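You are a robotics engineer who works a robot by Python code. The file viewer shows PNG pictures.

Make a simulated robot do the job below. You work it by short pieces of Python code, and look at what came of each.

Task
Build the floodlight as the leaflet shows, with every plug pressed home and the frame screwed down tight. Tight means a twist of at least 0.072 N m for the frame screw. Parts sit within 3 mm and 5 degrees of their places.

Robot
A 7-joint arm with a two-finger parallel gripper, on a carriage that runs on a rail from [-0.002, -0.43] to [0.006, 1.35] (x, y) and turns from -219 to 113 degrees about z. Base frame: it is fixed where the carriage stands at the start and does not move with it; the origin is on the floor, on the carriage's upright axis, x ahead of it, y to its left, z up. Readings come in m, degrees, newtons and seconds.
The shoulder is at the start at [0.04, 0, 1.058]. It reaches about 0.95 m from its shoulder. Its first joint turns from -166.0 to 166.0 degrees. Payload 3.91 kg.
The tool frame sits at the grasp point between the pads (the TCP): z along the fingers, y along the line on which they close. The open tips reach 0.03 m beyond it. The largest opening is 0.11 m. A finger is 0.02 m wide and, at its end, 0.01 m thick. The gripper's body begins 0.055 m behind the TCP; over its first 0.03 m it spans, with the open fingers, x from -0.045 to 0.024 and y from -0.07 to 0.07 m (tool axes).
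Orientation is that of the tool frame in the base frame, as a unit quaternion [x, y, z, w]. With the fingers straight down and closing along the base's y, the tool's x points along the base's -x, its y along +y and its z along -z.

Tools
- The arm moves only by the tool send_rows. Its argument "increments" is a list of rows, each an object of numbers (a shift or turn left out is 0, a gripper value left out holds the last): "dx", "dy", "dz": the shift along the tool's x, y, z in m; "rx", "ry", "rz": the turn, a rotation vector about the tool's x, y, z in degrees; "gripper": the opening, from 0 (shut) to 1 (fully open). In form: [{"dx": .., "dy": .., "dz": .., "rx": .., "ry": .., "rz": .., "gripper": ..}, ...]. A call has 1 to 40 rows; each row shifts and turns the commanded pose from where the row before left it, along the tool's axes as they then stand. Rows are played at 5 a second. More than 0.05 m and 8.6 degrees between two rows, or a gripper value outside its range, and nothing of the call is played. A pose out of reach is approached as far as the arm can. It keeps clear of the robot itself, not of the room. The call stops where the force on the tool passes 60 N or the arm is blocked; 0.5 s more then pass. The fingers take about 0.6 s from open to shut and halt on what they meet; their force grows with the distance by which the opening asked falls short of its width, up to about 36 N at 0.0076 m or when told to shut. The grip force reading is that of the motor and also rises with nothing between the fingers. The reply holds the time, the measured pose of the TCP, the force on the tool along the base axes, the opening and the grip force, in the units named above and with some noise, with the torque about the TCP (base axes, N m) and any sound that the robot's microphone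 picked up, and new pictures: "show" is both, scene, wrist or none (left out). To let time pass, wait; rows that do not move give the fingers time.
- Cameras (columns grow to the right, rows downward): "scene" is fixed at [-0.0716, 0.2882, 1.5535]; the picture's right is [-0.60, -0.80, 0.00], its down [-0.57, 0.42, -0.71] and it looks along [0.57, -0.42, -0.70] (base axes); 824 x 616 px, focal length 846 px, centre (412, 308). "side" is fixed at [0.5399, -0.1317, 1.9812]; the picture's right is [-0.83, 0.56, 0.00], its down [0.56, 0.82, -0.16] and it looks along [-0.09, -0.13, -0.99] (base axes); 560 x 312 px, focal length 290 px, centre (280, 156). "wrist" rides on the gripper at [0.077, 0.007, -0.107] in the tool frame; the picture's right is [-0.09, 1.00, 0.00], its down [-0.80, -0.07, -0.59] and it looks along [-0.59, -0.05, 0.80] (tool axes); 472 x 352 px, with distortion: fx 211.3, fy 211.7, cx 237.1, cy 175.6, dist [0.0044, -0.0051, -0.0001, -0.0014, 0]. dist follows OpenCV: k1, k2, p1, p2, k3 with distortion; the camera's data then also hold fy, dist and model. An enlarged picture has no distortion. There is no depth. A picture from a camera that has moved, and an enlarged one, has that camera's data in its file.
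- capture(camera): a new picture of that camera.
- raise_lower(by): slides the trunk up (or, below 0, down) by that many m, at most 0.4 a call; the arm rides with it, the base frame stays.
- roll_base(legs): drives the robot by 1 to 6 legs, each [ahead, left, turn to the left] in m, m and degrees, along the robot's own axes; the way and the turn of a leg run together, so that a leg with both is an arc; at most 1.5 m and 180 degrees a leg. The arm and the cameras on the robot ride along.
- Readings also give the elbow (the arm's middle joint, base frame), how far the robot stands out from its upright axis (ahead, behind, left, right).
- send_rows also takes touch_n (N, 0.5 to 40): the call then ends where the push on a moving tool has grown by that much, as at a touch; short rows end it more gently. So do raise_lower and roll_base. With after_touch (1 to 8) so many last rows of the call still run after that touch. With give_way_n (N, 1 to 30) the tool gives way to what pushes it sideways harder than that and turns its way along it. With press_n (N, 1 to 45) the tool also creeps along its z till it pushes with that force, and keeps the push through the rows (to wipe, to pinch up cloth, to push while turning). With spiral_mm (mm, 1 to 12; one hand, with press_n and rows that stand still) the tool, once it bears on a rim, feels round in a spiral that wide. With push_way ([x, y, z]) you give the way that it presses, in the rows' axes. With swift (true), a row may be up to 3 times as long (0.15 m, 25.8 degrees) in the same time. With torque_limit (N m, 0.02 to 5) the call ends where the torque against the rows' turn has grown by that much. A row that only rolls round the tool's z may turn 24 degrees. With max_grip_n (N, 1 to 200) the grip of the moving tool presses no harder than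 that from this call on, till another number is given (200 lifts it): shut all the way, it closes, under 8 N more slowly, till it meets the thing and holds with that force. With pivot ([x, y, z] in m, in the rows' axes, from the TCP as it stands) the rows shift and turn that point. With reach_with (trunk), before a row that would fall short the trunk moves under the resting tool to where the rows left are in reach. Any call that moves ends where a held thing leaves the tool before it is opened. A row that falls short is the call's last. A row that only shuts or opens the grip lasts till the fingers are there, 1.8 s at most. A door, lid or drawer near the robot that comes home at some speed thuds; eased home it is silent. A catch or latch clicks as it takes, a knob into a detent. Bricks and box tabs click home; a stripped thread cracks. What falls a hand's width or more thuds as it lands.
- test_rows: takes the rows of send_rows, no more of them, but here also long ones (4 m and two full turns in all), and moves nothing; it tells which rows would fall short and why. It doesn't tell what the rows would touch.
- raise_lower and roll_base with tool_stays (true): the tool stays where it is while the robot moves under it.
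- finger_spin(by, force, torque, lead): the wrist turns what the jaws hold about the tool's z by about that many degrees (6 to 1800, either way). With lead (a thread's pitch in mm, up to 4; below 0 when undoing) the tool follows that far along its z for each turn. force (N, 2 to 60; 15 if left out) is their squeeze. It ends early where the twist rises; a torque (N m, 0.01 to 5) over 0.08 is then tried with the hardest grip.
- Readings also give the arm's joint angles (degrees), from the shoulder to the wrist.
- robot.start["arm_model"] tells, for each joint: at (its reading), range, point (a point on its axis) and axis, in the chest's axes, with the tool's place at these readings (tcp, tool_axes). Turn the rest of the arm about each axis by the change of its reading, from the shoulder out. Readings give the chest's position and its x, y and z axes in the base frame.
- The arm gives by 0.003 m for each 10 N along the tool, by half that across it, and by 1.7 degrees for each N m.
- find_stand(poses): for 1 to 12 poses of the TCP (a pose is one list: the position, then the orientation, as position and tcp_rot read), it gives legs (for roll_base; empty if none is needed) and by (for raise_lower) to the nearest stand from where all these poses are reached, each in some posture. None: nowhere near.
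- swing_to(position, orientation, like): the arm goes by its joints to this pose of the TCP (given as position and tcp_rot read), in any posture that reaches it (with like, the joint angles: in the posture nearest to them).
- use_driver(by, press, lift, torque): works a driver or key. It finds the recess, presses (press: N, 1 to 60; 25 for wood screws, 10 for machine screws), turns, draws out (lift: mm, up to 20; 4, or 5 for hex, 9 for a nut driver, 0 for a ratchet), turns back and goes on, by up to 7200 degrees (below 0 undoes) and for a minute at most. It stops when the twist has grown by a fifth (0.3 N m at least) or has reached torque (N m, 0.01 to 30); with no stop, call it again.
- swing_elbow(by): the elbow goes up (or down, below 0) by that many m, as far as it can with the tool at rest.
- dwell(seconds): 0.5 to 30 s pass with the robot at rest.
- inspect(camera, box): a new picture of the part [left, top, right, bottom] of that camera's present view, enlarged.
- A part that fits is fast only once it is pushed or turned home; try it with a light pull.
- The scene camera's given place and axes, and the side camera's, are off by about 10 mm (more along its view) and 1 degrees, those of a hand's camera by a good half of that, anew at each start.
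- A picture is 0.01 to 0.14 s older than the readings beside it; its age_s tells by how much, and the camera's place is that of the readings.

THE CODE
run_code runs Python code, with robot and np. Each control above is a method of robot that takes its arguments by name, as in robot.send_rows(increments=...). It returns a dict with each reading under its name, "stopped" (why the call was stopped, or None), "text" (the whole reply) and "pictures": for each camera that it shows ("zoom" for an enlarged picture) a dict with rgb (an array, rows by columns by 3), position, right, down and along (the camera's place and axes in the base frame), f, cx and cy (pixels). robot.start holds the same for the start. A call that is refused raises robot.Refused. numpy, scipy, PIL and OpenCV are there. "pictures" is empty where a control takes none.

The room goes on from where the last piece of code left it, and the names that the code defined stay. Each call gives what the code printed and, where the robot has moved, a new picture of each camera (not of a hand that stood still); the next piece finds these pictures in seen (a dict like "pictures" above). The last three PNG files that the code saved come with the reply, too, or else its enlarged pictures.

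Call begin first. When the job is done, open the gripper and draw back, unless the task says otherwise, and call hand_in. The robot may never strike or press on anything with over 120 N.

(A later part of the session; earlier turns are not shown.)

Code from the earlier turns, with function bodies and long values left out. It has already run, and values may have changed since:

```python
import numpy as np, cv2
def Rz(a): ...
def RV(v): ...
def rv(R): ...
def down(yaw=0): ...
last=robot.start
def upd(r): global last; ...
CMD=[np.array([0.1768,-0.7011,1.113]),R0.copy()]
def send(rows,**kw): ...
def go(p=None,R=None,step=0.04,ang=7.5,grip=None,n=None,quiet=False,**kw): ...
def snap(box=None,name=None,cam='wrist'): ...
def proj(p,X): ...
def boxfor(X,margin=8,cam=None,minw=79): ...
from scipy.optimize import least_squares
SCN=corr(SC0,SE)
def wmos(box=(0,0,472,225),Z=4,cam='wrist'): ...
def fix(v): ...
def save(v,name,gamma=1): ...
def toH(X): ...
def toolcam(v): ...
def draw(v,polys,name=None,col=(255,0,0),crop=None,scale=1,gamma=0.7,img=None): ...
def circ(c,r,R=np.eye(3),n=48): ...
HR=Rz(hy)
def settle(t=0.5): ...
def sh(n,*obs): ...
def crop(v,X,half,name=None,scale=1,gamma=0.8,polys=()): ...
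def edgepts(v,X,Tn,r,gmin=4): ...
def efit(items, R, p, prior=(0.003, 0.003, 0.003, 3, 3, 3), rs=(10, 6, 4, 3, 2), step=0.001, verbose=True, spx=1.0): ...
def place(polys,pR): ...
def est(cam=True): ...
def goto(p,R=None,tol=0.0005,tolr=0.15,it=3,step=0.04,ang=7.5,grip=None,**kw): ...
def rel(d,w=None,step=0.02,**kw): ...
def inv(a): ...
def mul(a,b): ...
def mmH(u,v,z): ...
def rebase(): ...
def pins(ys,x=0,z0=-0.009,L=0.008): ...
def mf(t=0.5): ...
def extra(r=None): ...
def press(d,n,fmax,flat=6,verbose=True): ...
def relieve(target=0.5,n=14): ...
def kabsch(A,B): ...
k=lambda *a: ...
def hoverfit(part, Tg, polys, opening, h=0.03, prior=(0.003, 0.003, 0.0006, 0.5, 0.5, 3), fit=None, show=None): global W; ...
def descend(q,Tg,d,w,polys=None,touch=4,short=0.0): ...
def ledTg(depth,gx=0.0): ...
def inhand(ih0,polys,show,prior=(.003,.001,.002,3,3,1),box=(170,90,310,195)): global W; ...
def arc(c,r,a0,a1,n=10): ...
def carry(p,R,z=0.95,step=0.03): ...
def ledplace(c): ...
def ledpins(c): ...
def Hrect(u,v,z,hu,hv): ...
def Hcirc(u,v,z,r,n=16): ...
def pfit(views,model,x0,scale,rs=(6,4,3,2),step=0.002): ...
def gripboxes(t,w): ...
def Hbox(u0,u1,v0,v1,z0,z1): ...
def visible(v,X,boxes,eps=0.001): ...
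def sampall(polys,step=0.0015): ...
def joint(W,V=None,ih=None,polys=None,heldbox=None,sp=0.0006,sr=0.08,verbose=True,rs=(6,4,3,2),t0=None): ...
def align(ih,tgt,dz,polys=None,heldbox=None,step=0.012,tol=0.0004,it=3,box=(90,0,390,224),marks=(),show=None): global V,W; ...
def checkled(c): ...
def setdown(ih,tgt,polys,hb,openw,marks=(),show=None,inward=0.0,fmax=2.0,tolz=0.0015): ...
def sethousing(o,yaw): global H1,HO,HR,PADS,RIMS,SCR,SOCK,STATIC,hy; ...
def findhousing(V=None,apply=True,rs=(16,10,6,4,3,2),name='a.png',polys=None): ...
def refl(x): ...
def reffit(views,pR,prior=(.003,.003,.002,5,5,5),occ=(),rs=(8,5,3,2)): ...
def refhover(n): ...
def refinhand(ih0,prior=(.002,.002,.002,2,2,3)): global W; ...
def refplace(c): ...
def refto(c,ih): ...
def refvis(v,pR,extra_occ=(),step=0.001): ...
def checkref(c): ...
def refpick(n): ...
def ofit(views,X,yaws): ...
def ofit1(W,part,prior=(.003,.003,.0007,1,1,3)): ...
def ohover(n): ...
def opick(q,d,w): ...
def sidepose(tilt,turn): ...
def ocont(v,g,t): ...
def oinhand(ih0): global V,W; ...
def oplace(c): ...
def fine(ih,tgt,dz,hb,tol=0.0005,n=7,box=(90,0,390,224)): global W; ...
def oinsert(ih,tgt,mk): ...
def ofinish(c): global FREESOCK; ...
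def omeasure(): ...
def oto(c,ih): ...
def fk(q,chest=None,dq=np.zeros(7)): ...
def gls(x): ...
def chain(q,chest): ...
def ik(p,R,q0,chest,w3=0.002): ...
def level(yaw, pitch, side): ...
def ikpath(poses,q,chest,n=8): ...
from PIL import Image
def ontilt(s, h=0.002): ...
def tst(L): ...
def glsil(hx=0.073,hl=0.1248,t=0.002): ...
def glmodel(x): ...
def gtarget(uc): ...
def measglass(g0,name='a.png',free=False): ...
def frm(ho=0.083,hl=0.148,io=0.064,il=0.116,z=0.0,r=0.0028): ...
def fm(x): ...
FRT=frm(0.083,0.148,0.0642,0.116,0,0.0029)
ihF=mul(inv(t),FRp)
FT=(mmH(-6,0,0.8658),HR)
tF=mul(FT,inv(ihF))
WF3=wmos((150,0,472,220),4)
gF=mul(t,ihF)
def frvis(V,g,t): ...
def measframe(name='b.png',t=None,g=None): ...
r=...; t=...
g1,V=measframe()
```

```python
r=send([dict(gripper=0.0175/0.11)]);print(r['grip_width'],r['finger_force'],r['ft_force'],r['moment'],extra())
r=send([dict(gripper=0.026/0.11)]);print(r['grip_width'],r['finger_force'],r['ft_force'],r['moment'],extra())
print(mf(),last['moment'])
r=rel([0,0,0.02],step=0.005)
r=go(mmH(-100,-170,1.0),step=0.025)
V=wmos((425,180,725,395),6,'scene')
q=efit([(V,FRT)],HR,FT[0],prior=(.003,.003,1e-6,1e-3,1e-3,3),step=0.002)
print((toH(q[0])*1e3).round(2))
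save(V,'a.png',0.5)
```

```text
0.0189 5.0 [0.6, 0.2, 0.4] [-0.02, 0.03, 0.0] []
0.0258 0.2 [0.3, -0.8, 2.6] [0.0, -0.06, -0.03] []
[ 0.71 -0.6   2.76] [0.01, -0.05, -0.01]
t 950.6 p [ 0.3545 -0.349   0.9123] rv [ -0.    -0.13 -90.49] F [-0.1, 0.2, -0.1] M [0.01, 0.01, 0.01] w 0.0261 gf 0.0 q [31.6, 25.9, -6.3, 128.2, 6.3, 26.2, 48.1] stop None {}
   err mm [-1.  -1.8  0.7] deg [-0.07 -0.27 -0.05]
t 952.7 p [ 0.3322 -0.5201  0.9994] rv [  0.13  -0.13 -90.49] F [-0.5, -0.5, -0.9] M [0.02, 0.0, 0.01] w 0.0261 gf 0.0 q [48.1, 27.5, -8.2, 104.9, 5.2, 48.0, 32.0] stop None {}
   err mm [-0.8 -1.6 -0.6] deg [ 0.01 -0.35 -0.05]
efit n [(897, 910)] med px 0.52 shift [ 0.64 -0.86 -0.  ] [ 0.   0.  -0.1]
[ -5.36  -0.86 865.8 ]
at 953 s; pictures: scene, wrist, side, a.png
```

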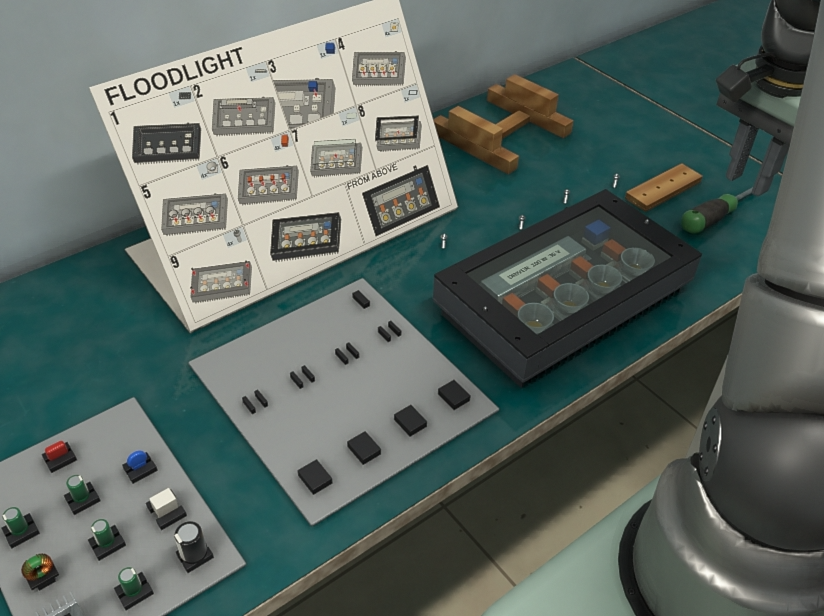

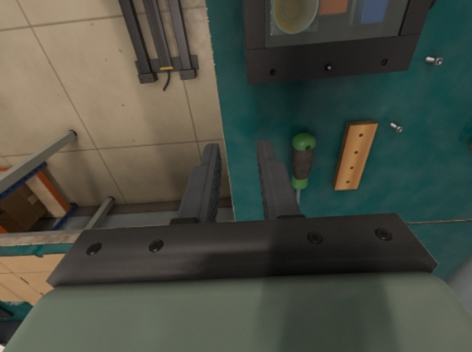

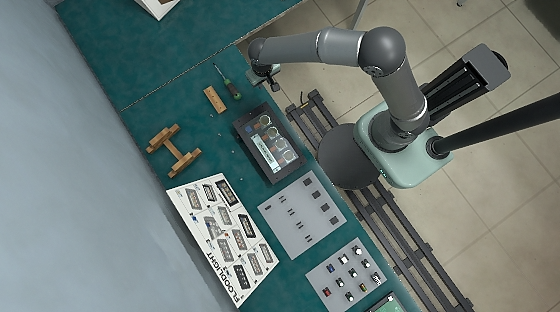

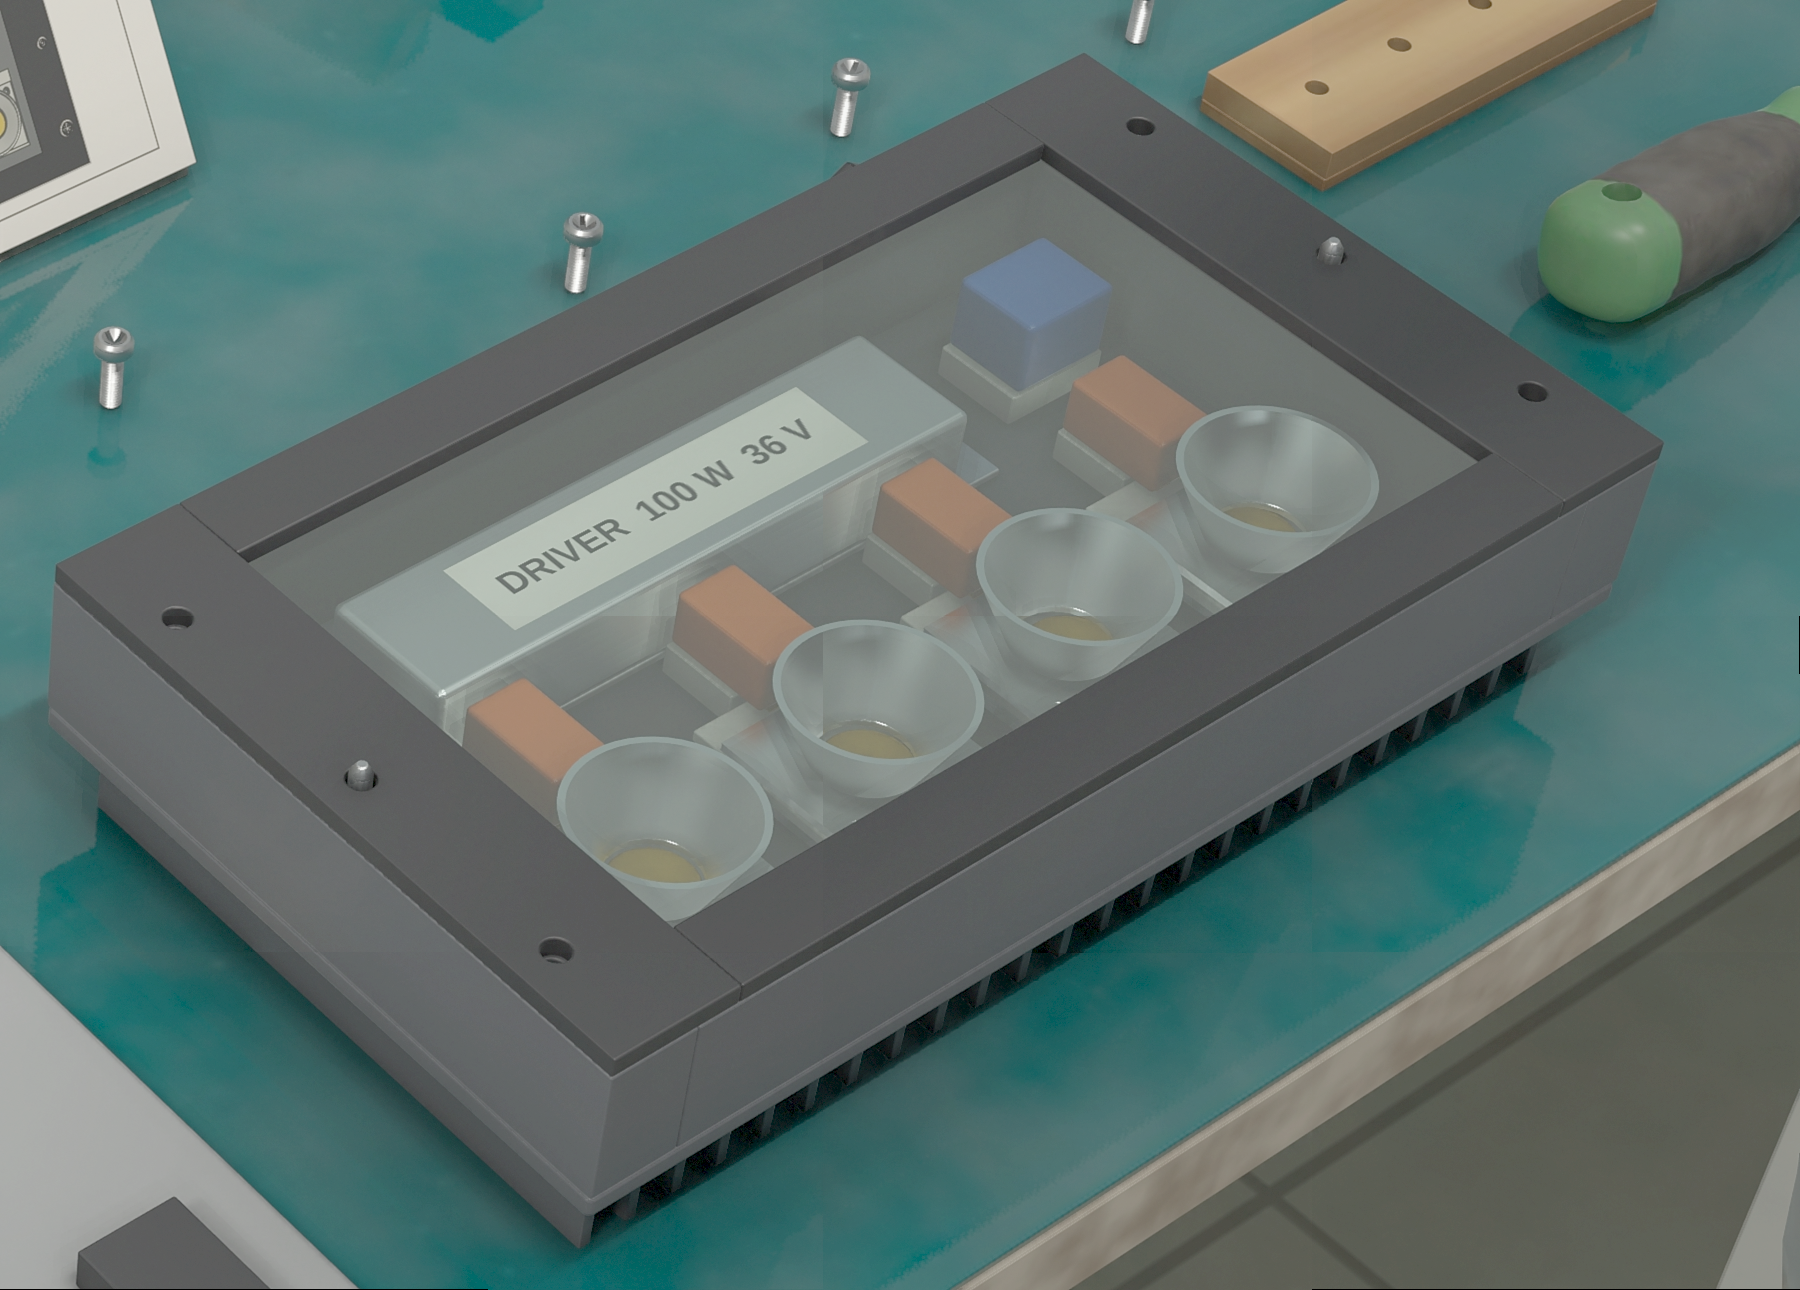

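```python
r=upd(robot.roll_base(legs=[[0,-0.10,0]],tool_stays=True));print(r['stopped'],r['robot x, y, heading']);rebase()
SC={'A':np.array([0.604,-0.2946]),'B':np.array([0.5713,-0.4083]),'C':np.array([0.5776,-0.5018]),'D':np.array([0.5615,-0.5888])}
D0=down(0)
r=go(np.r_[SC['B'],0.98],D0,step=0.03,ang=6,grip=0.03/0.11)
r=go(np.r_[SC['B'],0.885],D0,step=0.015)
settle()
X=np.array([np.r_[SC['B'],0.80],np.r_[SC['B'],0.821]])
Wb1=fix(snap(boxfor(X)));crop(Wb1,np.r_[SC['B'],0.811],130,'a.png',scale=3)
Vb=fix(snap(boxfor(X,8,SCN,138),cam='scene'));crop(Vb,np.r_[SC['B'],0.811],70,'b.png',scale=6)
```

```text
None [-0.0002, -0.2138, 0.5]
t 959.8 p [ 0.5692 -0.4082  0.9787] rv [-0.11  0.11 -0.11] F [0.2, 0.3, -0.3] M [0.01, 0.02, -0.01] w 0.0303 gf 0.1 q [30.3, 37.9, 13.8, 91.2, -10.8, 52.3, -12.2] stop None {}
   err mm [-2.1  0.1 -1.3] deg [-0.11  0.11 -0.11]
t 961.7 p [ 0.5716 -0.4095  0.8837] rv [-0.11  0.11 -0.11] F [0.0, 0.5, -0.1] M [0.01, 0.02, -0.01] w 0.0303 gf 0.0 q [29.6, 47.1, 13.0, 92.4, -14.3, 42.4, -9.5] stop None {}
   err mm [ 0.3 -1.2 -1.3] deg [-0.11  0.11 -0.11]
crop origin 118 68 scale 3
crop origin 342 236 scale 6
at 962 s; pictures: scene, wrist, side, a.png, b.png
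```

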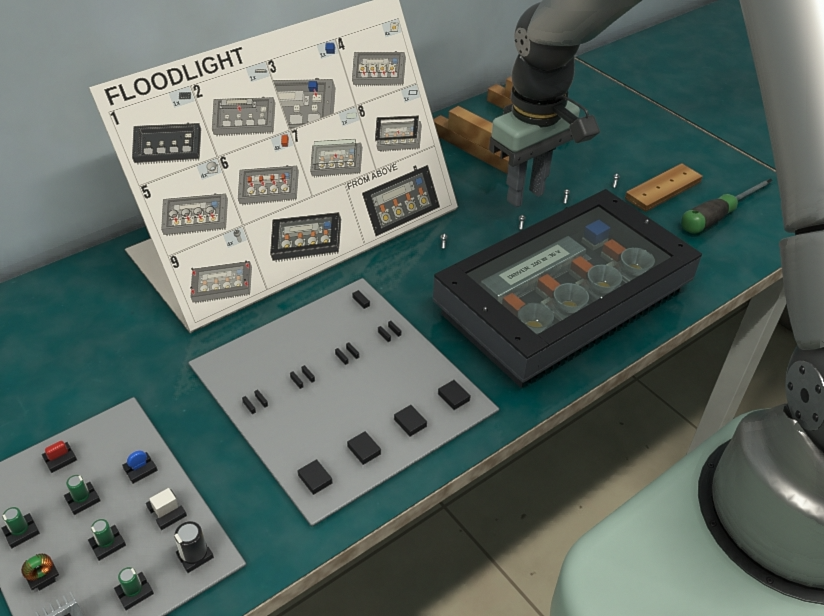

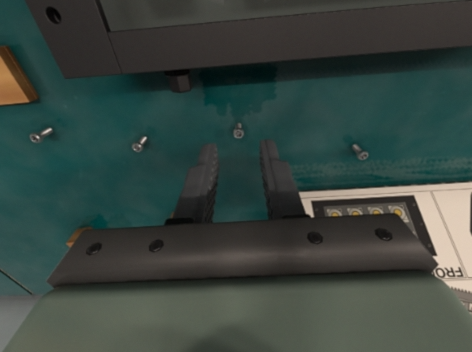

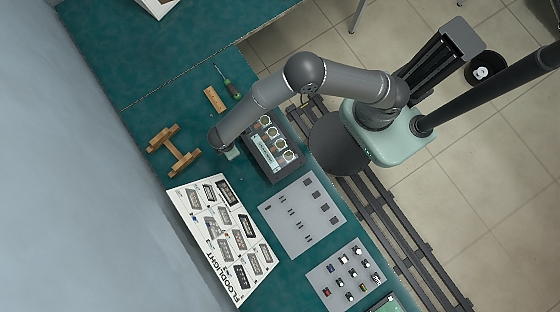

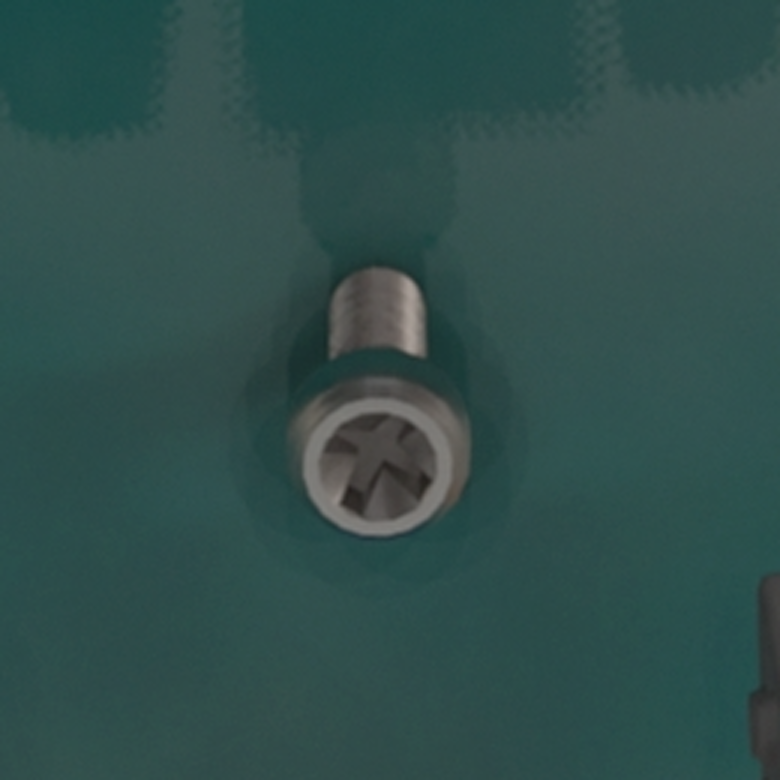

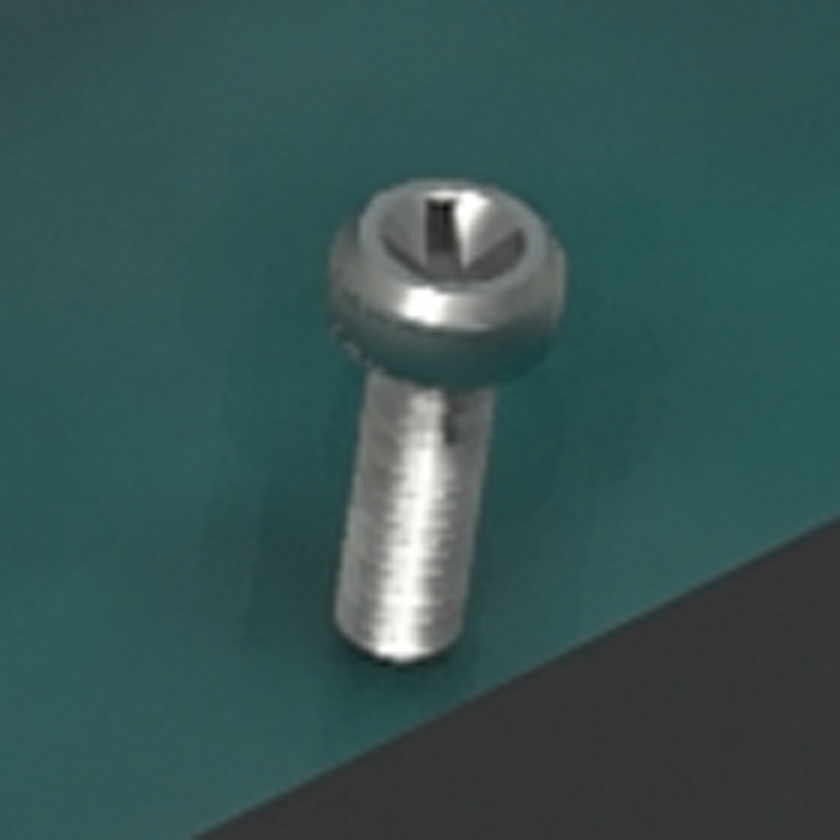

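```python
X=sh('sBtop',(Wb1,(118+(378.5+.5)/3-.5,68+(467+.5)/3-.5)),(Vb,(342+(452.5)/6-.5,236+(236.5)/6-.5)))
def screwpolys(v,top,ax=np.array([0,0,1.]),rings=True,L=0.0197,shank=(0.007,0.0185),ro=0.0038,ri=0.00295,rs=0.00248):
    # top: centre of the head's top; ax: unit axis pointing up out of the head
    d=np.array(v['position'])-top;s=np.cross(ax,d);s/=np.linalg.norm(s);R=np.array([s,np.cross(ax,s),ax]).T
    P=[np.array([top-ax*shank[0]+k*rs*s,top-ax*shank[1]+k*rs*s]) for k in(-1,1)]
    if rings: P+=[circ(top,ro,R,24),circ(top,ri,R,24)]
    return P
def headpolys(v,top,ax=np.array([0,0,1.])):
    d=np.array(v['position'])-top;s=np.cross(ax,d);s/=np.linalg.norm(s);R=np.array([s,np.cross(ax,s),ax]).T
    return [circ(top-ax*0.0012,0.0047,R,24),circ(top-ax*0.0037,0.0047,R,24),circ(top-ax*0.0197,0.0022,R,24)]
a=crop(Wb1,X,110,scale=3.5,polys=screwpolys(Wb1,X)+headpolys(Wb1,X));b=crop(Vb,X-[0,0,.008],64,scale=6,polys=screwpolys(Vb,X)+headpolys(Vb,X))
Image.fromarray(np.hstack([a[:760],b[:760]])).save('a.png')
```

```text
sBtop [ 0.5715 -0.409   0.8197] [0.2 0.2]
crop origin 134 114 scale 3.5
crop origin 349 238 scale 6
at 962 s; pictures: a.png
```

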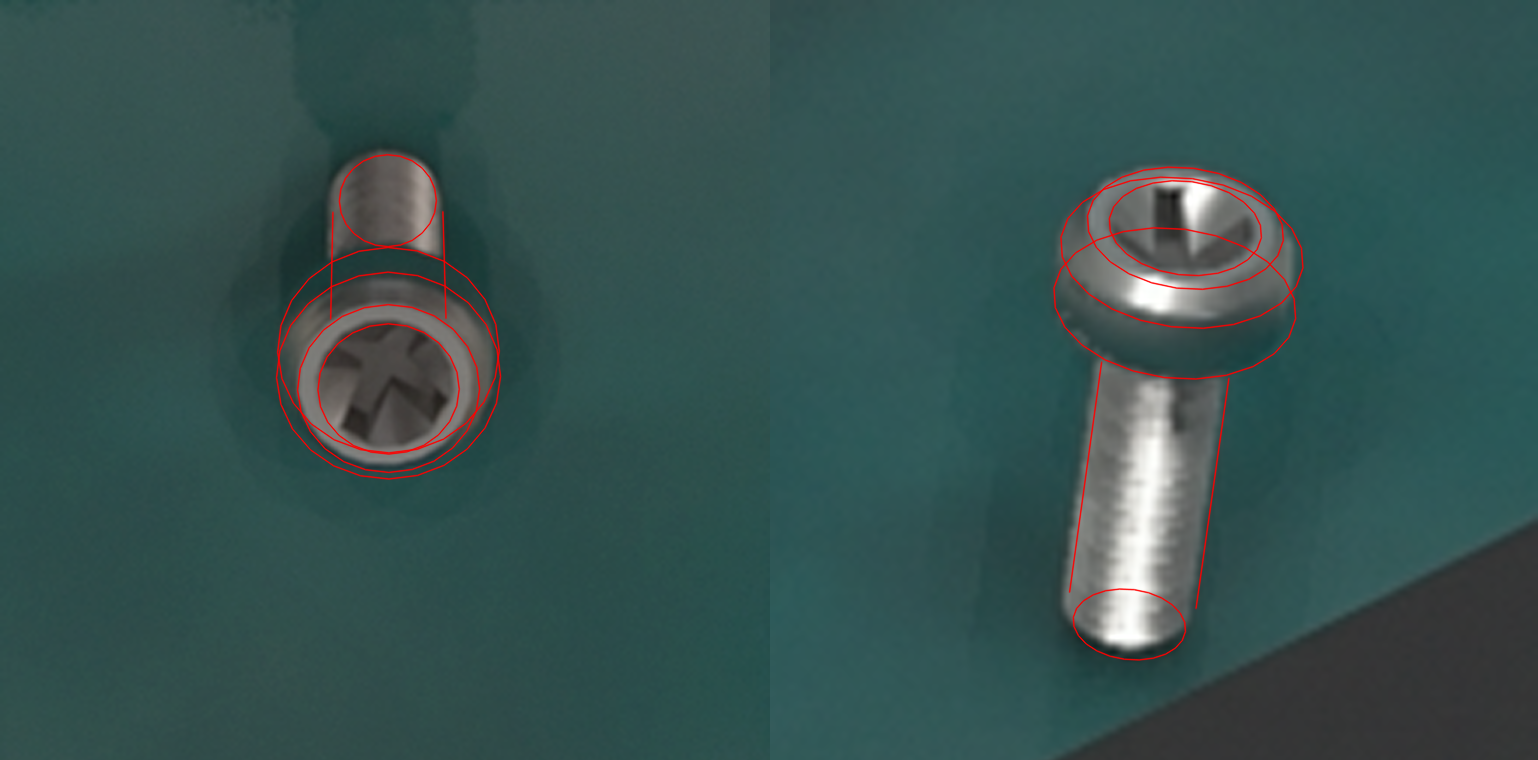

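```python
def fitscrew(views,top0,ax0=np.array([0,0,1.]),sp=(.003,.003,.0005),st=1e-3,rs=(10,6,4,3,2),rings=None,shank=(0.010,0.0185),verbose=True):
    top0=np.array(top0,float);x=np.zeros(5);pr=np.r_[sp,st,st]
    rings=rings or [True]*len(views)
    ps=lambda x:(top0+x[:3],RV([x[3],x[4],0])@ax0)
    def pts(v,x,rg):
        P=screwpolys(v,*ps(x),rings=rg,shank=shank,ro=0.00365,ri=0.00285);X=[];Tn=[]
        for Q in P:
            n=14 if len(Q)==2 else 1
            for a,b in zip(Q[:-1],Q[1:]):
                for j in range(n): X.append(a+(b-a)*(j+.5)/n);Tn.append((b-a)/np.linalg.norm(b-a))
        return np.array(X),np.array(Tn)
    for r in rs:
        E=[edgepts(v,*pts(v,x,rg),r) for v,rg in zip(views,rings)]
        def res(x): return np.concatenate([((proj(v,pts(v,x,rg)[0][ok])-u[ok])*n[ok]).sum(1) for v,rg,(u,n,ok) in zip(views,rings,E) if ok.any()])
        w=np.ones(len(res(x)))
        for it in range(3):
            x=least_squares(lambda x:np.r_[res(x)*w,2*x/pr],x,x_scale=[1e-3]*3+[1,1]).x
            w=1/np.sqrt(1+(res(x)/max(0.7,r/4))**2)
    if verbose: print('  screw n',[int(e[2].sum()) for e in E],'med',np.median(abs(res(x))).round(2),'shift',(x[:3]*1e3).round(2),'tilt',x[3:].round(1))
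    return ps(x)
def sviews(top,scene=True):
    X=np.array([top,top-[0,0,.02]])
    return [fix(snap(boxfor(X)))]+([fix(snap(boxfor(X,8,SCN,138),cam='scene'))] if scene else [])
def showscrew(vs,top,ax=np.array([0,0,1.]),name='a.png',ex=(),lines=True):
    ims=[]
    for v in vs:
        u=proj(v,top-0.009*ax)[0];h=150 if v['cam']=='wrist' else 85
        H,W=v['rgb'].shape[:2];u=np.clip(u,h,[W-h,H-h])
        ims.append(cv2.resize(draw(v,(screwpolys(v,top,ax,ro=.00365,ri=.00285) if lines else [])+list(ex),crop=(u[0]-h,u[1]-h,u[0]+h,u[1]+h),scale=330/h,gamma=0.6),(660,660)))
    Image.fromarray(np.hstack(ims)).save(name)
ZTOP=0.8200
def approach_screw(k,R=None):
    R=D0 if R is None else R
    top=np.r_[SC[k],ZTOP]
    go(np.r_[top[:2],0.862],R,step=0.012,grip=0.02/0.11,quiet=True);settle()
    vs=sviews(top);top,_=fitscrew(vs[:1],top,sp=(.003,.003,1e-6),rs=(14,10,6,4,3,2));t=vs[0]['tool']
    d=top[:2]-t[0][:2];print('hover offset',(d*1e3).round(2),'top',top)
    go(CMD[0]+np.r_[d,0.8455-t[0][2]],step=0.005,quiet=True)
    for i in range(4):
        settle();vs=sviews(top);top1,_=fitscrew(vs[:1],top,sp=(.003,.003,1e-6));t=vs[0]['tool']
        d=top1-t[0]+[0,0,0.025];print('offset',(d*1e3).round(2),'rot',rv(t[1]@R.T).round(2))
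        if abs(d[0])<0.0006 and abs(d[1])<0.0005 and abs(d[2])<0.0008: break
        if i<3: go(CMD[0]+0.8*d,quiet=True)
    showscrew(vs,top1);return top1
topB=approach_screw('B')
```

```text
screw n [72] med 0.15 shift [-0.59 -0.69 -0.  ] tilt [-0.  0.]
hover offset [-0.06 -0.13] top [ 0.5707 -0.409   0.82  ]
  screw n [74] med 0.14 shift [0.3  0.39 0.  ] tilt [-0. -0.]
offset [ 0.2  -0.14 -1.28] rot [-0.1   0.16 -0.12]
  screw n [72] med 0.3 shift [0.7  0.31 0.  ] tilt [-0. -0.]
offset [ 0.56 -0.12 -0.8 ] rot [-0.07  0.16 -0.1 ]
  screw n [72] med 0.19 shift [0.59 0.25 0.  ] tilt [ 0. -0.]
offset [-0.35  0.5   0.37] rot [-0.06  0.14 -0.13]
  screw n [73] med 0.18 shift [0.45 0.03 0.  ] tilt [ 0. -0.]
offset [ 0.34 -0.09  0.47] rot [-0.09  0.14 -0.16]
at 968 s; pictures: scene, wrist, side, a.png
```

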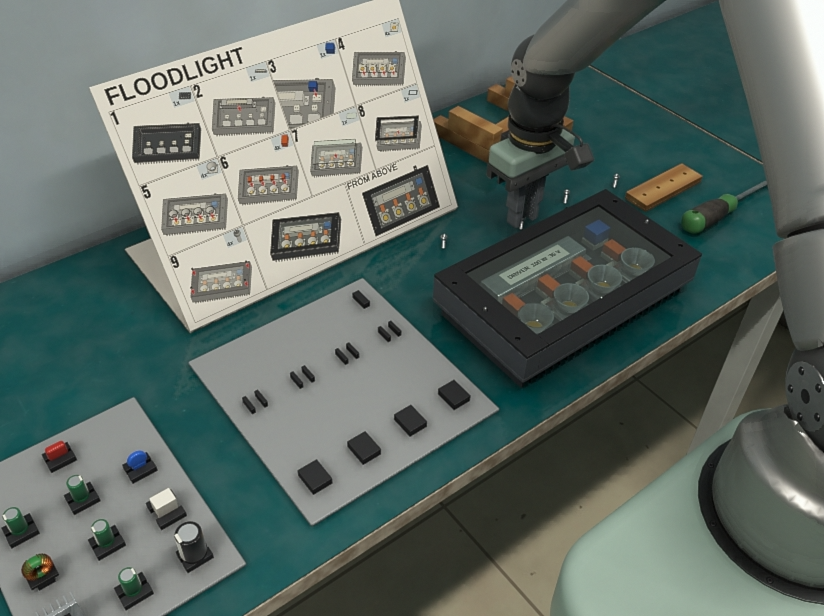

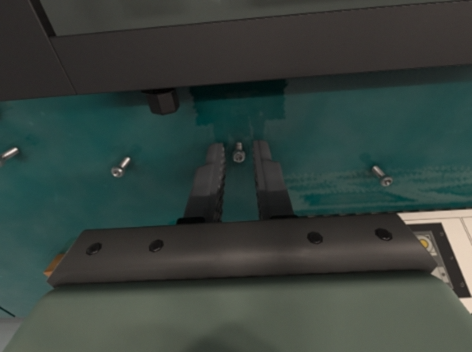

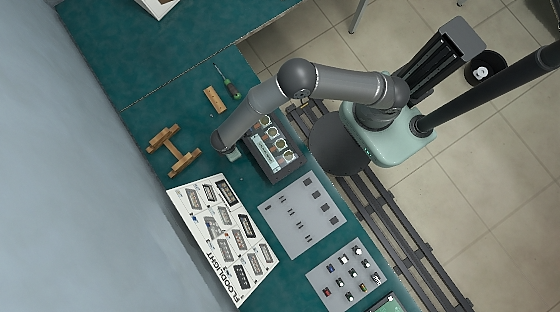

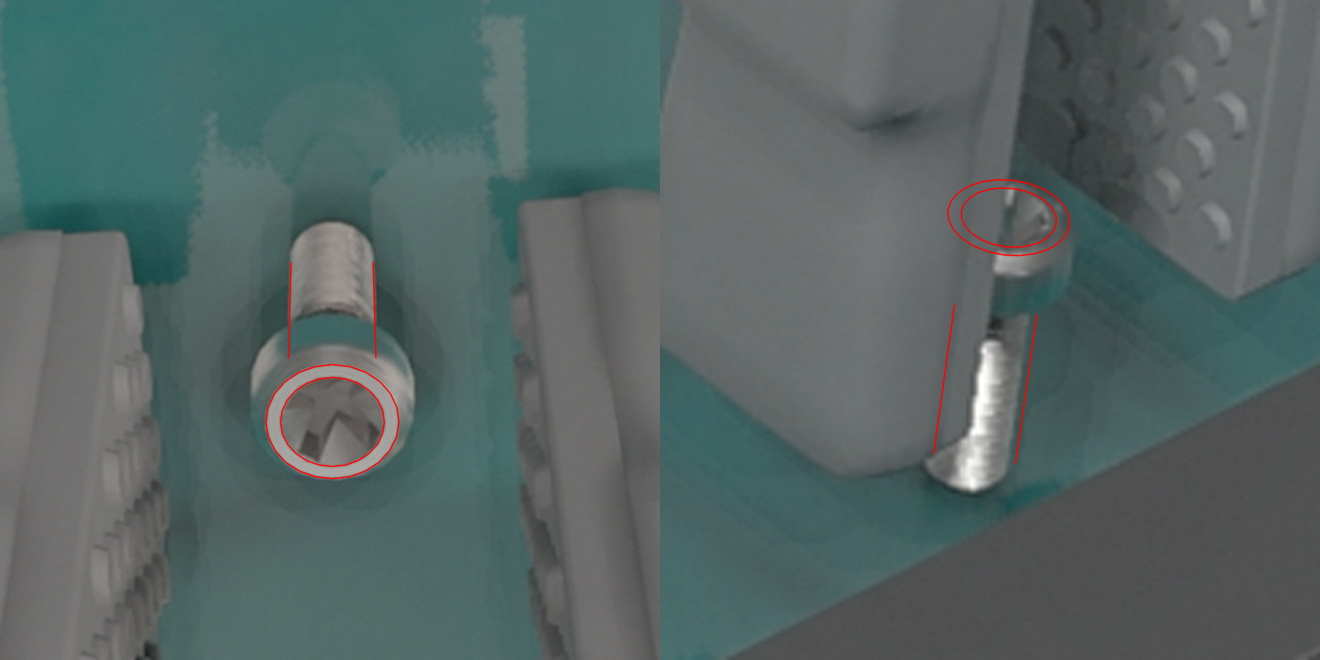

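```python
def take_screw(top):
    for w in [0.0145,0.0108,0.006,0.0]:
        r=send([dict(gripper=w/0.11)]);print(w,r['grip_width'],r['finger_force'],r['ft_force'],extra(),r['stopped'])
    t=est();ih0=mul(inv(t),(top,np.eye(3)))
    rel([0,0,0.006],step=0.003,quiet=True);rel([0,0,0.04],step=0.012,quiet=True);settle()
    print('grip',last['grip_width'],last['finger_force'])
    return ih0
def screw_inhand(ih0,name='a.png'):
    t=est();top=t[0]+t[1]@ih0[0];vs=sviews(top);t=vs[0]['tool']
    top=t[0]+t[1]@ih0[0];ax=t[1]@ih0[1][:,2]
    top1,ax1=fitscrew(vs,top,ax,sp=(.002,.002,.0006),st=4,rings=[True,False],shank=(0.0125,0.0188))
    showscrew(vs,top1,ax1,name)
    tp=t[1].T@(top1-t[0]);a=t[1].T@ax1;print('in hand: top',(tp*1e3).round(2),'tip',((tp-0.0195*a)*1e3).round(2),'axis',a.round(3))
    return tp,a
ih0=take_screw(topB);print(ih0[0])
tpS,axS=screw_inhand(ih0)
```

```text
0.0145 0.0146 0.0 [0.3, -0.7, -0.4] [] None
0.0108 0.0109 0.1 [-0.5, 0.5, 0.0] [] None
0.006 0.0083 9.4 [0.5, -1.0, 0.3] [] None
0.0 0.0083 9.4 [-0.2, 0.7, 0.0] [] None
grip 0.0083 9.4
[-0.0004 -0.      0.0245]
  screw n [73, 20] med 0.2 shift [ 0.12  0.19 -0.21] tilt [-1.5 -1.4]
in hand: top [-0.51  0.16 24.73] tip [-1.03 -0.33 44.22] axis [ 0.027  0.025 -0.999]
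at 977 s; pictures: scene, wrist, side, a.png
```

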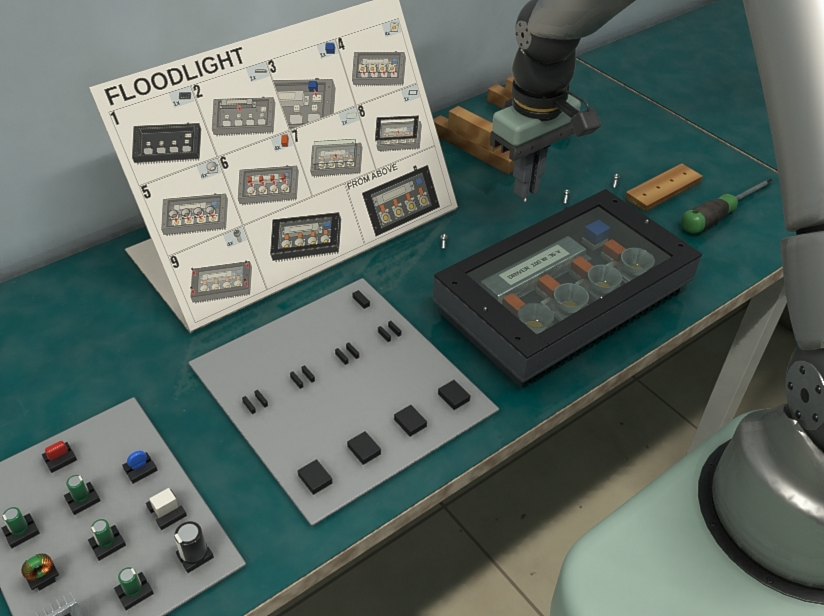

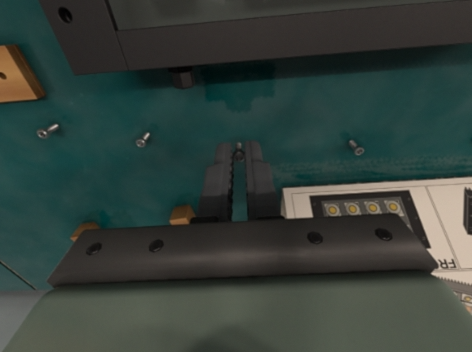

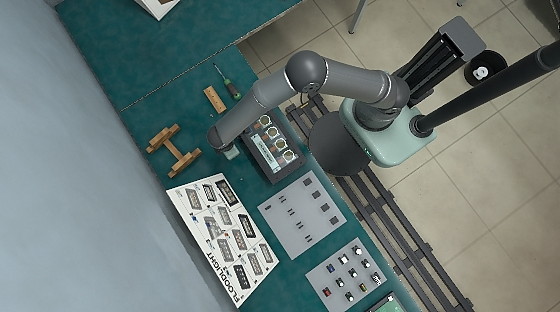

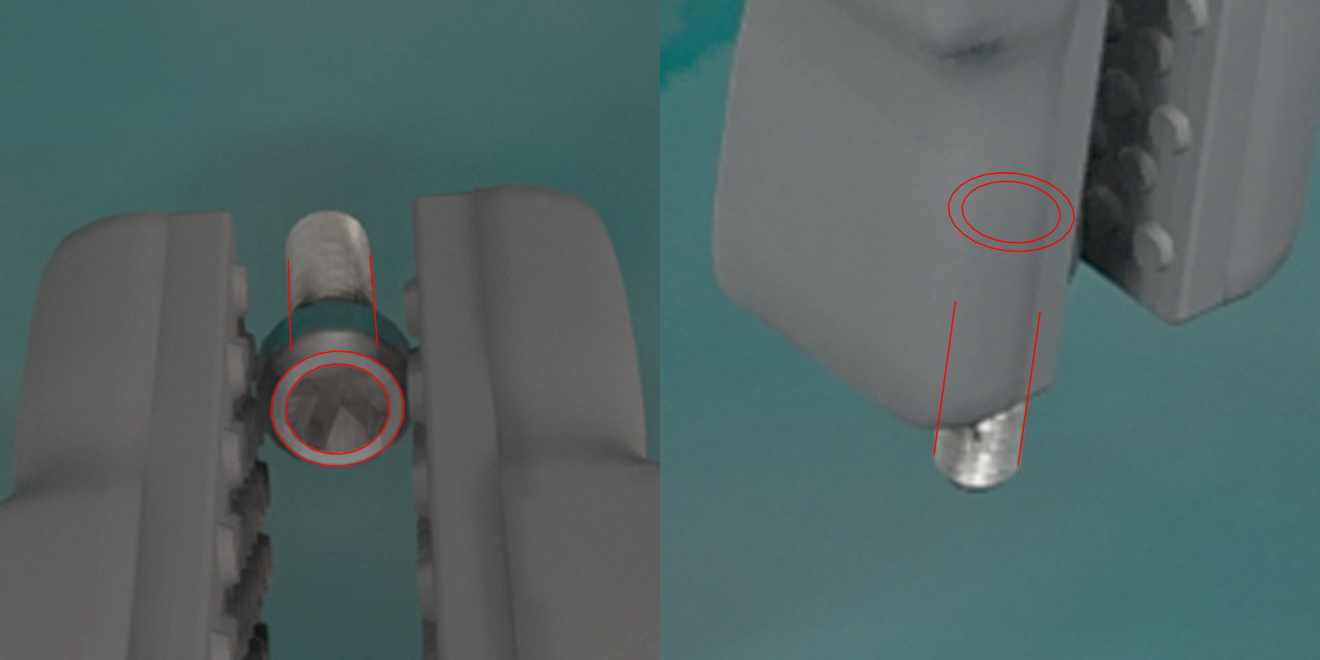

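```python
ZF=0.8662
HOLE={'FR':(50,-138),'FL':(50,138),'NR':(-62,-138),'NL':(-62,138)}
h=mmH(*HOLE['FR'],ZF)
tipS=tpS-0.0195*axS
r=go(np.r_[CMD[0][:2],0.94],step=0.02)
r=go(np.r_[h[:2],0.94],step=0.02)
r=go(h+[0,0,0.012]-D0@tipS,D0,step=0.008)
settle();t=est()
X=np.array([h,t[0]+t[1]@tpS])
W=fix(snap(boxfor(X)));V=fix(snap(boxfor(X,8,SCN,138),cam='scene'))
a=crop(W,h+[0,0,.008],150,scale=2.5,gamma=0.45,polys=[circ(h,0.0029)]);b=crop(V,h+[0,0,.008],94,scale=4,gamma=0.45,polys=[circ(h,0.0029)])
Image.fromarray(np.hstack([a[:700],b[:700]])).save('a.png')
```

```text
t 978.1 p [ 0.5714 -0.4095  0.9399] rv [-0.11  0.   -0.11] F [-0.5, -0.4, -0.6] M [-0.05, 0.02, 0.01] w 0.0083 gf 9.0 q [30.1, 41.5, 13.8, 92.0, -12.4, 48.1, -10.8] stop None {}
   err mm [-0.2 -1.3 -0.1] deg [-0.11 -0.   -0.11]
t 979.8 p [ 0.4812 -0.4867  0.9395] rv [ 0.    0.   -0.11] F [-0.1, -0.7, 0.6] M [-0.02, 0.02, -0.04] w 0.0083 gf 8.4 q [42.3, 36.0, 13.3, 102.8, -11.7, 42.7, -22.3] stop None {}
   err mm [-2.1  0.9 -0.5] deg [-0.   -0.   -0.11]
t 980.7 p [ 0.4805 -0.4861  0.9221] rv [-0.11  0.11 -0.11] F [0.0, 0.0, 0.0] M [0.03, 0.02, -0.02] w 0.0083 gf 9.2 q [41.8, 37.8, 12.7, 102.9, -12.2, 40.7, -21.8] stop None {}
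   err mm [-1.7  1.2 -0.3] deg [-0.11  0.11 -0.11]
crop origin 85 38 scale 2.5
crop origin 309 237 scale 4
at 981 s; pictures: scene, wrist, side, a.png
```

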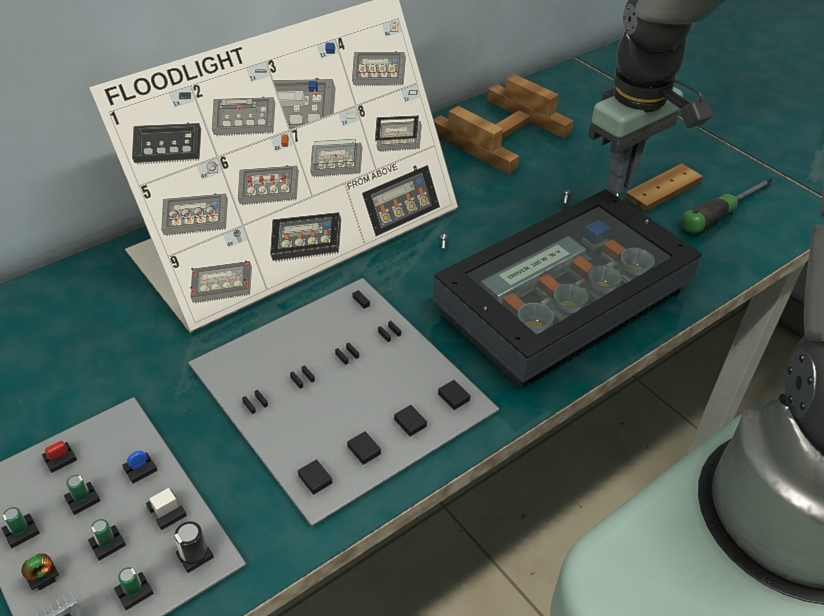

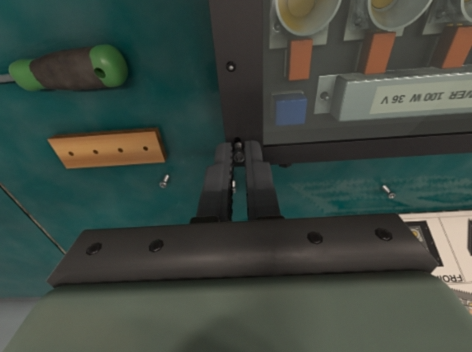

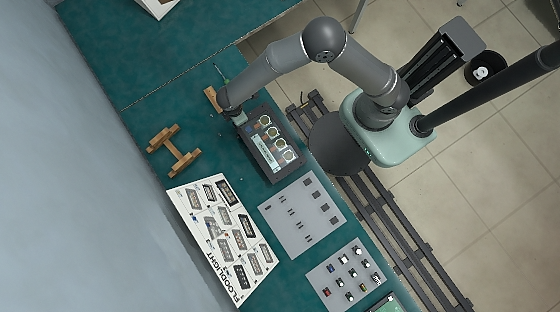

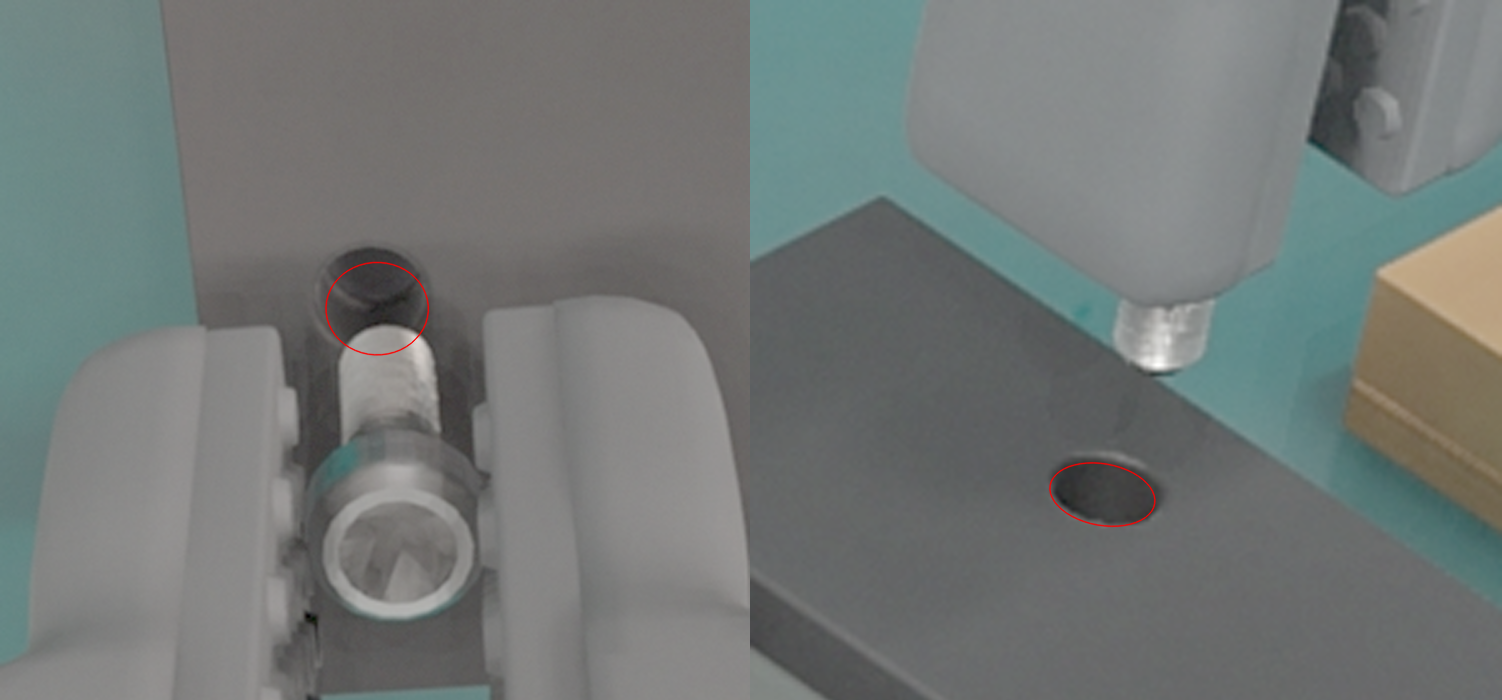

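```python
ZF=0.8667
FT=(mmH(-6,0,ZF),HR@Rz(-0.05))
FRH=frm(0.0829,0.1479,0.0643,0.1161,0,0.0030)
def locframe(W,tp=None,name=None,rs=(10,6,4,3,2)):
    # the frame's place in this picture's (tool-based) coordinates; xy shift only
    t=W['tool'];X,Tn=sampall(FRH[:2]+FRH[2:]*4,0.001);X=X@FT[1].T+FT[0];Tn=Tn@FT[1].T
    boxes=[(c,R,hh+0.001) for c,R,hh in gripboxes(t,last['grip_width']+0.001)]
    if tp is not None:
        boxes+=[(t[0]+t[1]@(tp+[0,0,.002]),t[1],np.array([.0052,.0052,.0025])),(t[0]+t[1]@(tp+[0,0,.011]),t[1],np.array([.0032,.0032,.0092]))]
    k=visible(W,X,boxes)&(((X-W['position'])@W['along'])>0.03)&(np.linalg.norm(X[:,:2]-t[0][:2],axis=1)<0.075)
    # only edges that stand free against what lies behind them, or holes
    X,Tn=X[k],Tn[k];x=np.zeros(2)
    for r in rs:
        u,n,ok=edgepts(W,X+np.r_[x,0],Tn,r,gmin=3)
        res=lambda x:((proj(W,X[ok]+np.r_[x,0])-u[ok])*n[ok]).sum(1)
        x=least_squares(res,x,x_scale=[1e-3]*2,loss='cauchy',f_scale=max(0.7,r/4)).x
    print('  frame n',ok.sum(),'med',np.median(abs(res(x))).round(2),'shift',(x*1e3).round(2))
    return np.r_[x,0]
def aim(key,tp,ax,name='a.png'):
    settle();W=wmos((177,85,300,200),5);t=W['tool']
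    s=locframe(W,tp);h=FT[0]+FT[1]@[(HOLE[key][0]+6)*1e-3,HOLE[key][1]*1e-3,0]+s
    tip=t[0]+t[1]@(tp-0.0195*ax);top=t[0]+t[1]@tp
    print('tip-hole',((tip-h)*1e3).round(2),'top-hole',((top-h)*1e3).round(2),'tool rot',rv(t[1]@D0.T).round(2))
    if name: draw(W,place(FRH,(FT[0]+s,FT[1]))+screwpolys(W,top,t[1]@ax,ro=.00365,ri=.00285),name,gamma=0.45,scale=1.6)
    return tip-h,W
e,W=aim('FR',tpS,axS)
r=go(CMD[0]-e*[0.9,0.9,1]+[0,0,0.004],step=0.004)
e,W=aim('FR',tpS,axS,'b.png')
```

```text
frame n 177 med 0.12 shift [-1.06 -0.27]
tip-hole [-0.85  1.07 10.72] top-hole [-1.32  1.59 30.2 ] tool rot [-0.06  0.13 -0.15]
t 982.5 p [ 0.4826 -0.4879  0.9155] rv [-0.11  0.   -0.11] F [-1.4, 0.4, 0.0] M [-0.01, 0.01, 0.0] w 0.0083 gf 9.1 q [41.6, 38.6, 12.5, 102.7, -12.4, 40.1, -21.7] stop None {}
   err mm [-0.4  0.3 -0.2] deg [-0.11 -0.   -0.11]
  frame n 155 med 0.29 shift [-0.19 -0.49]
tip-hole [-0.11  0.23  4.56] top-hole [-0.59  0.76 24.05] tool rot [-0.11  0.14 -0.09]
at 983 s; pictures: scene, wrist, side, a.png, b.png
```

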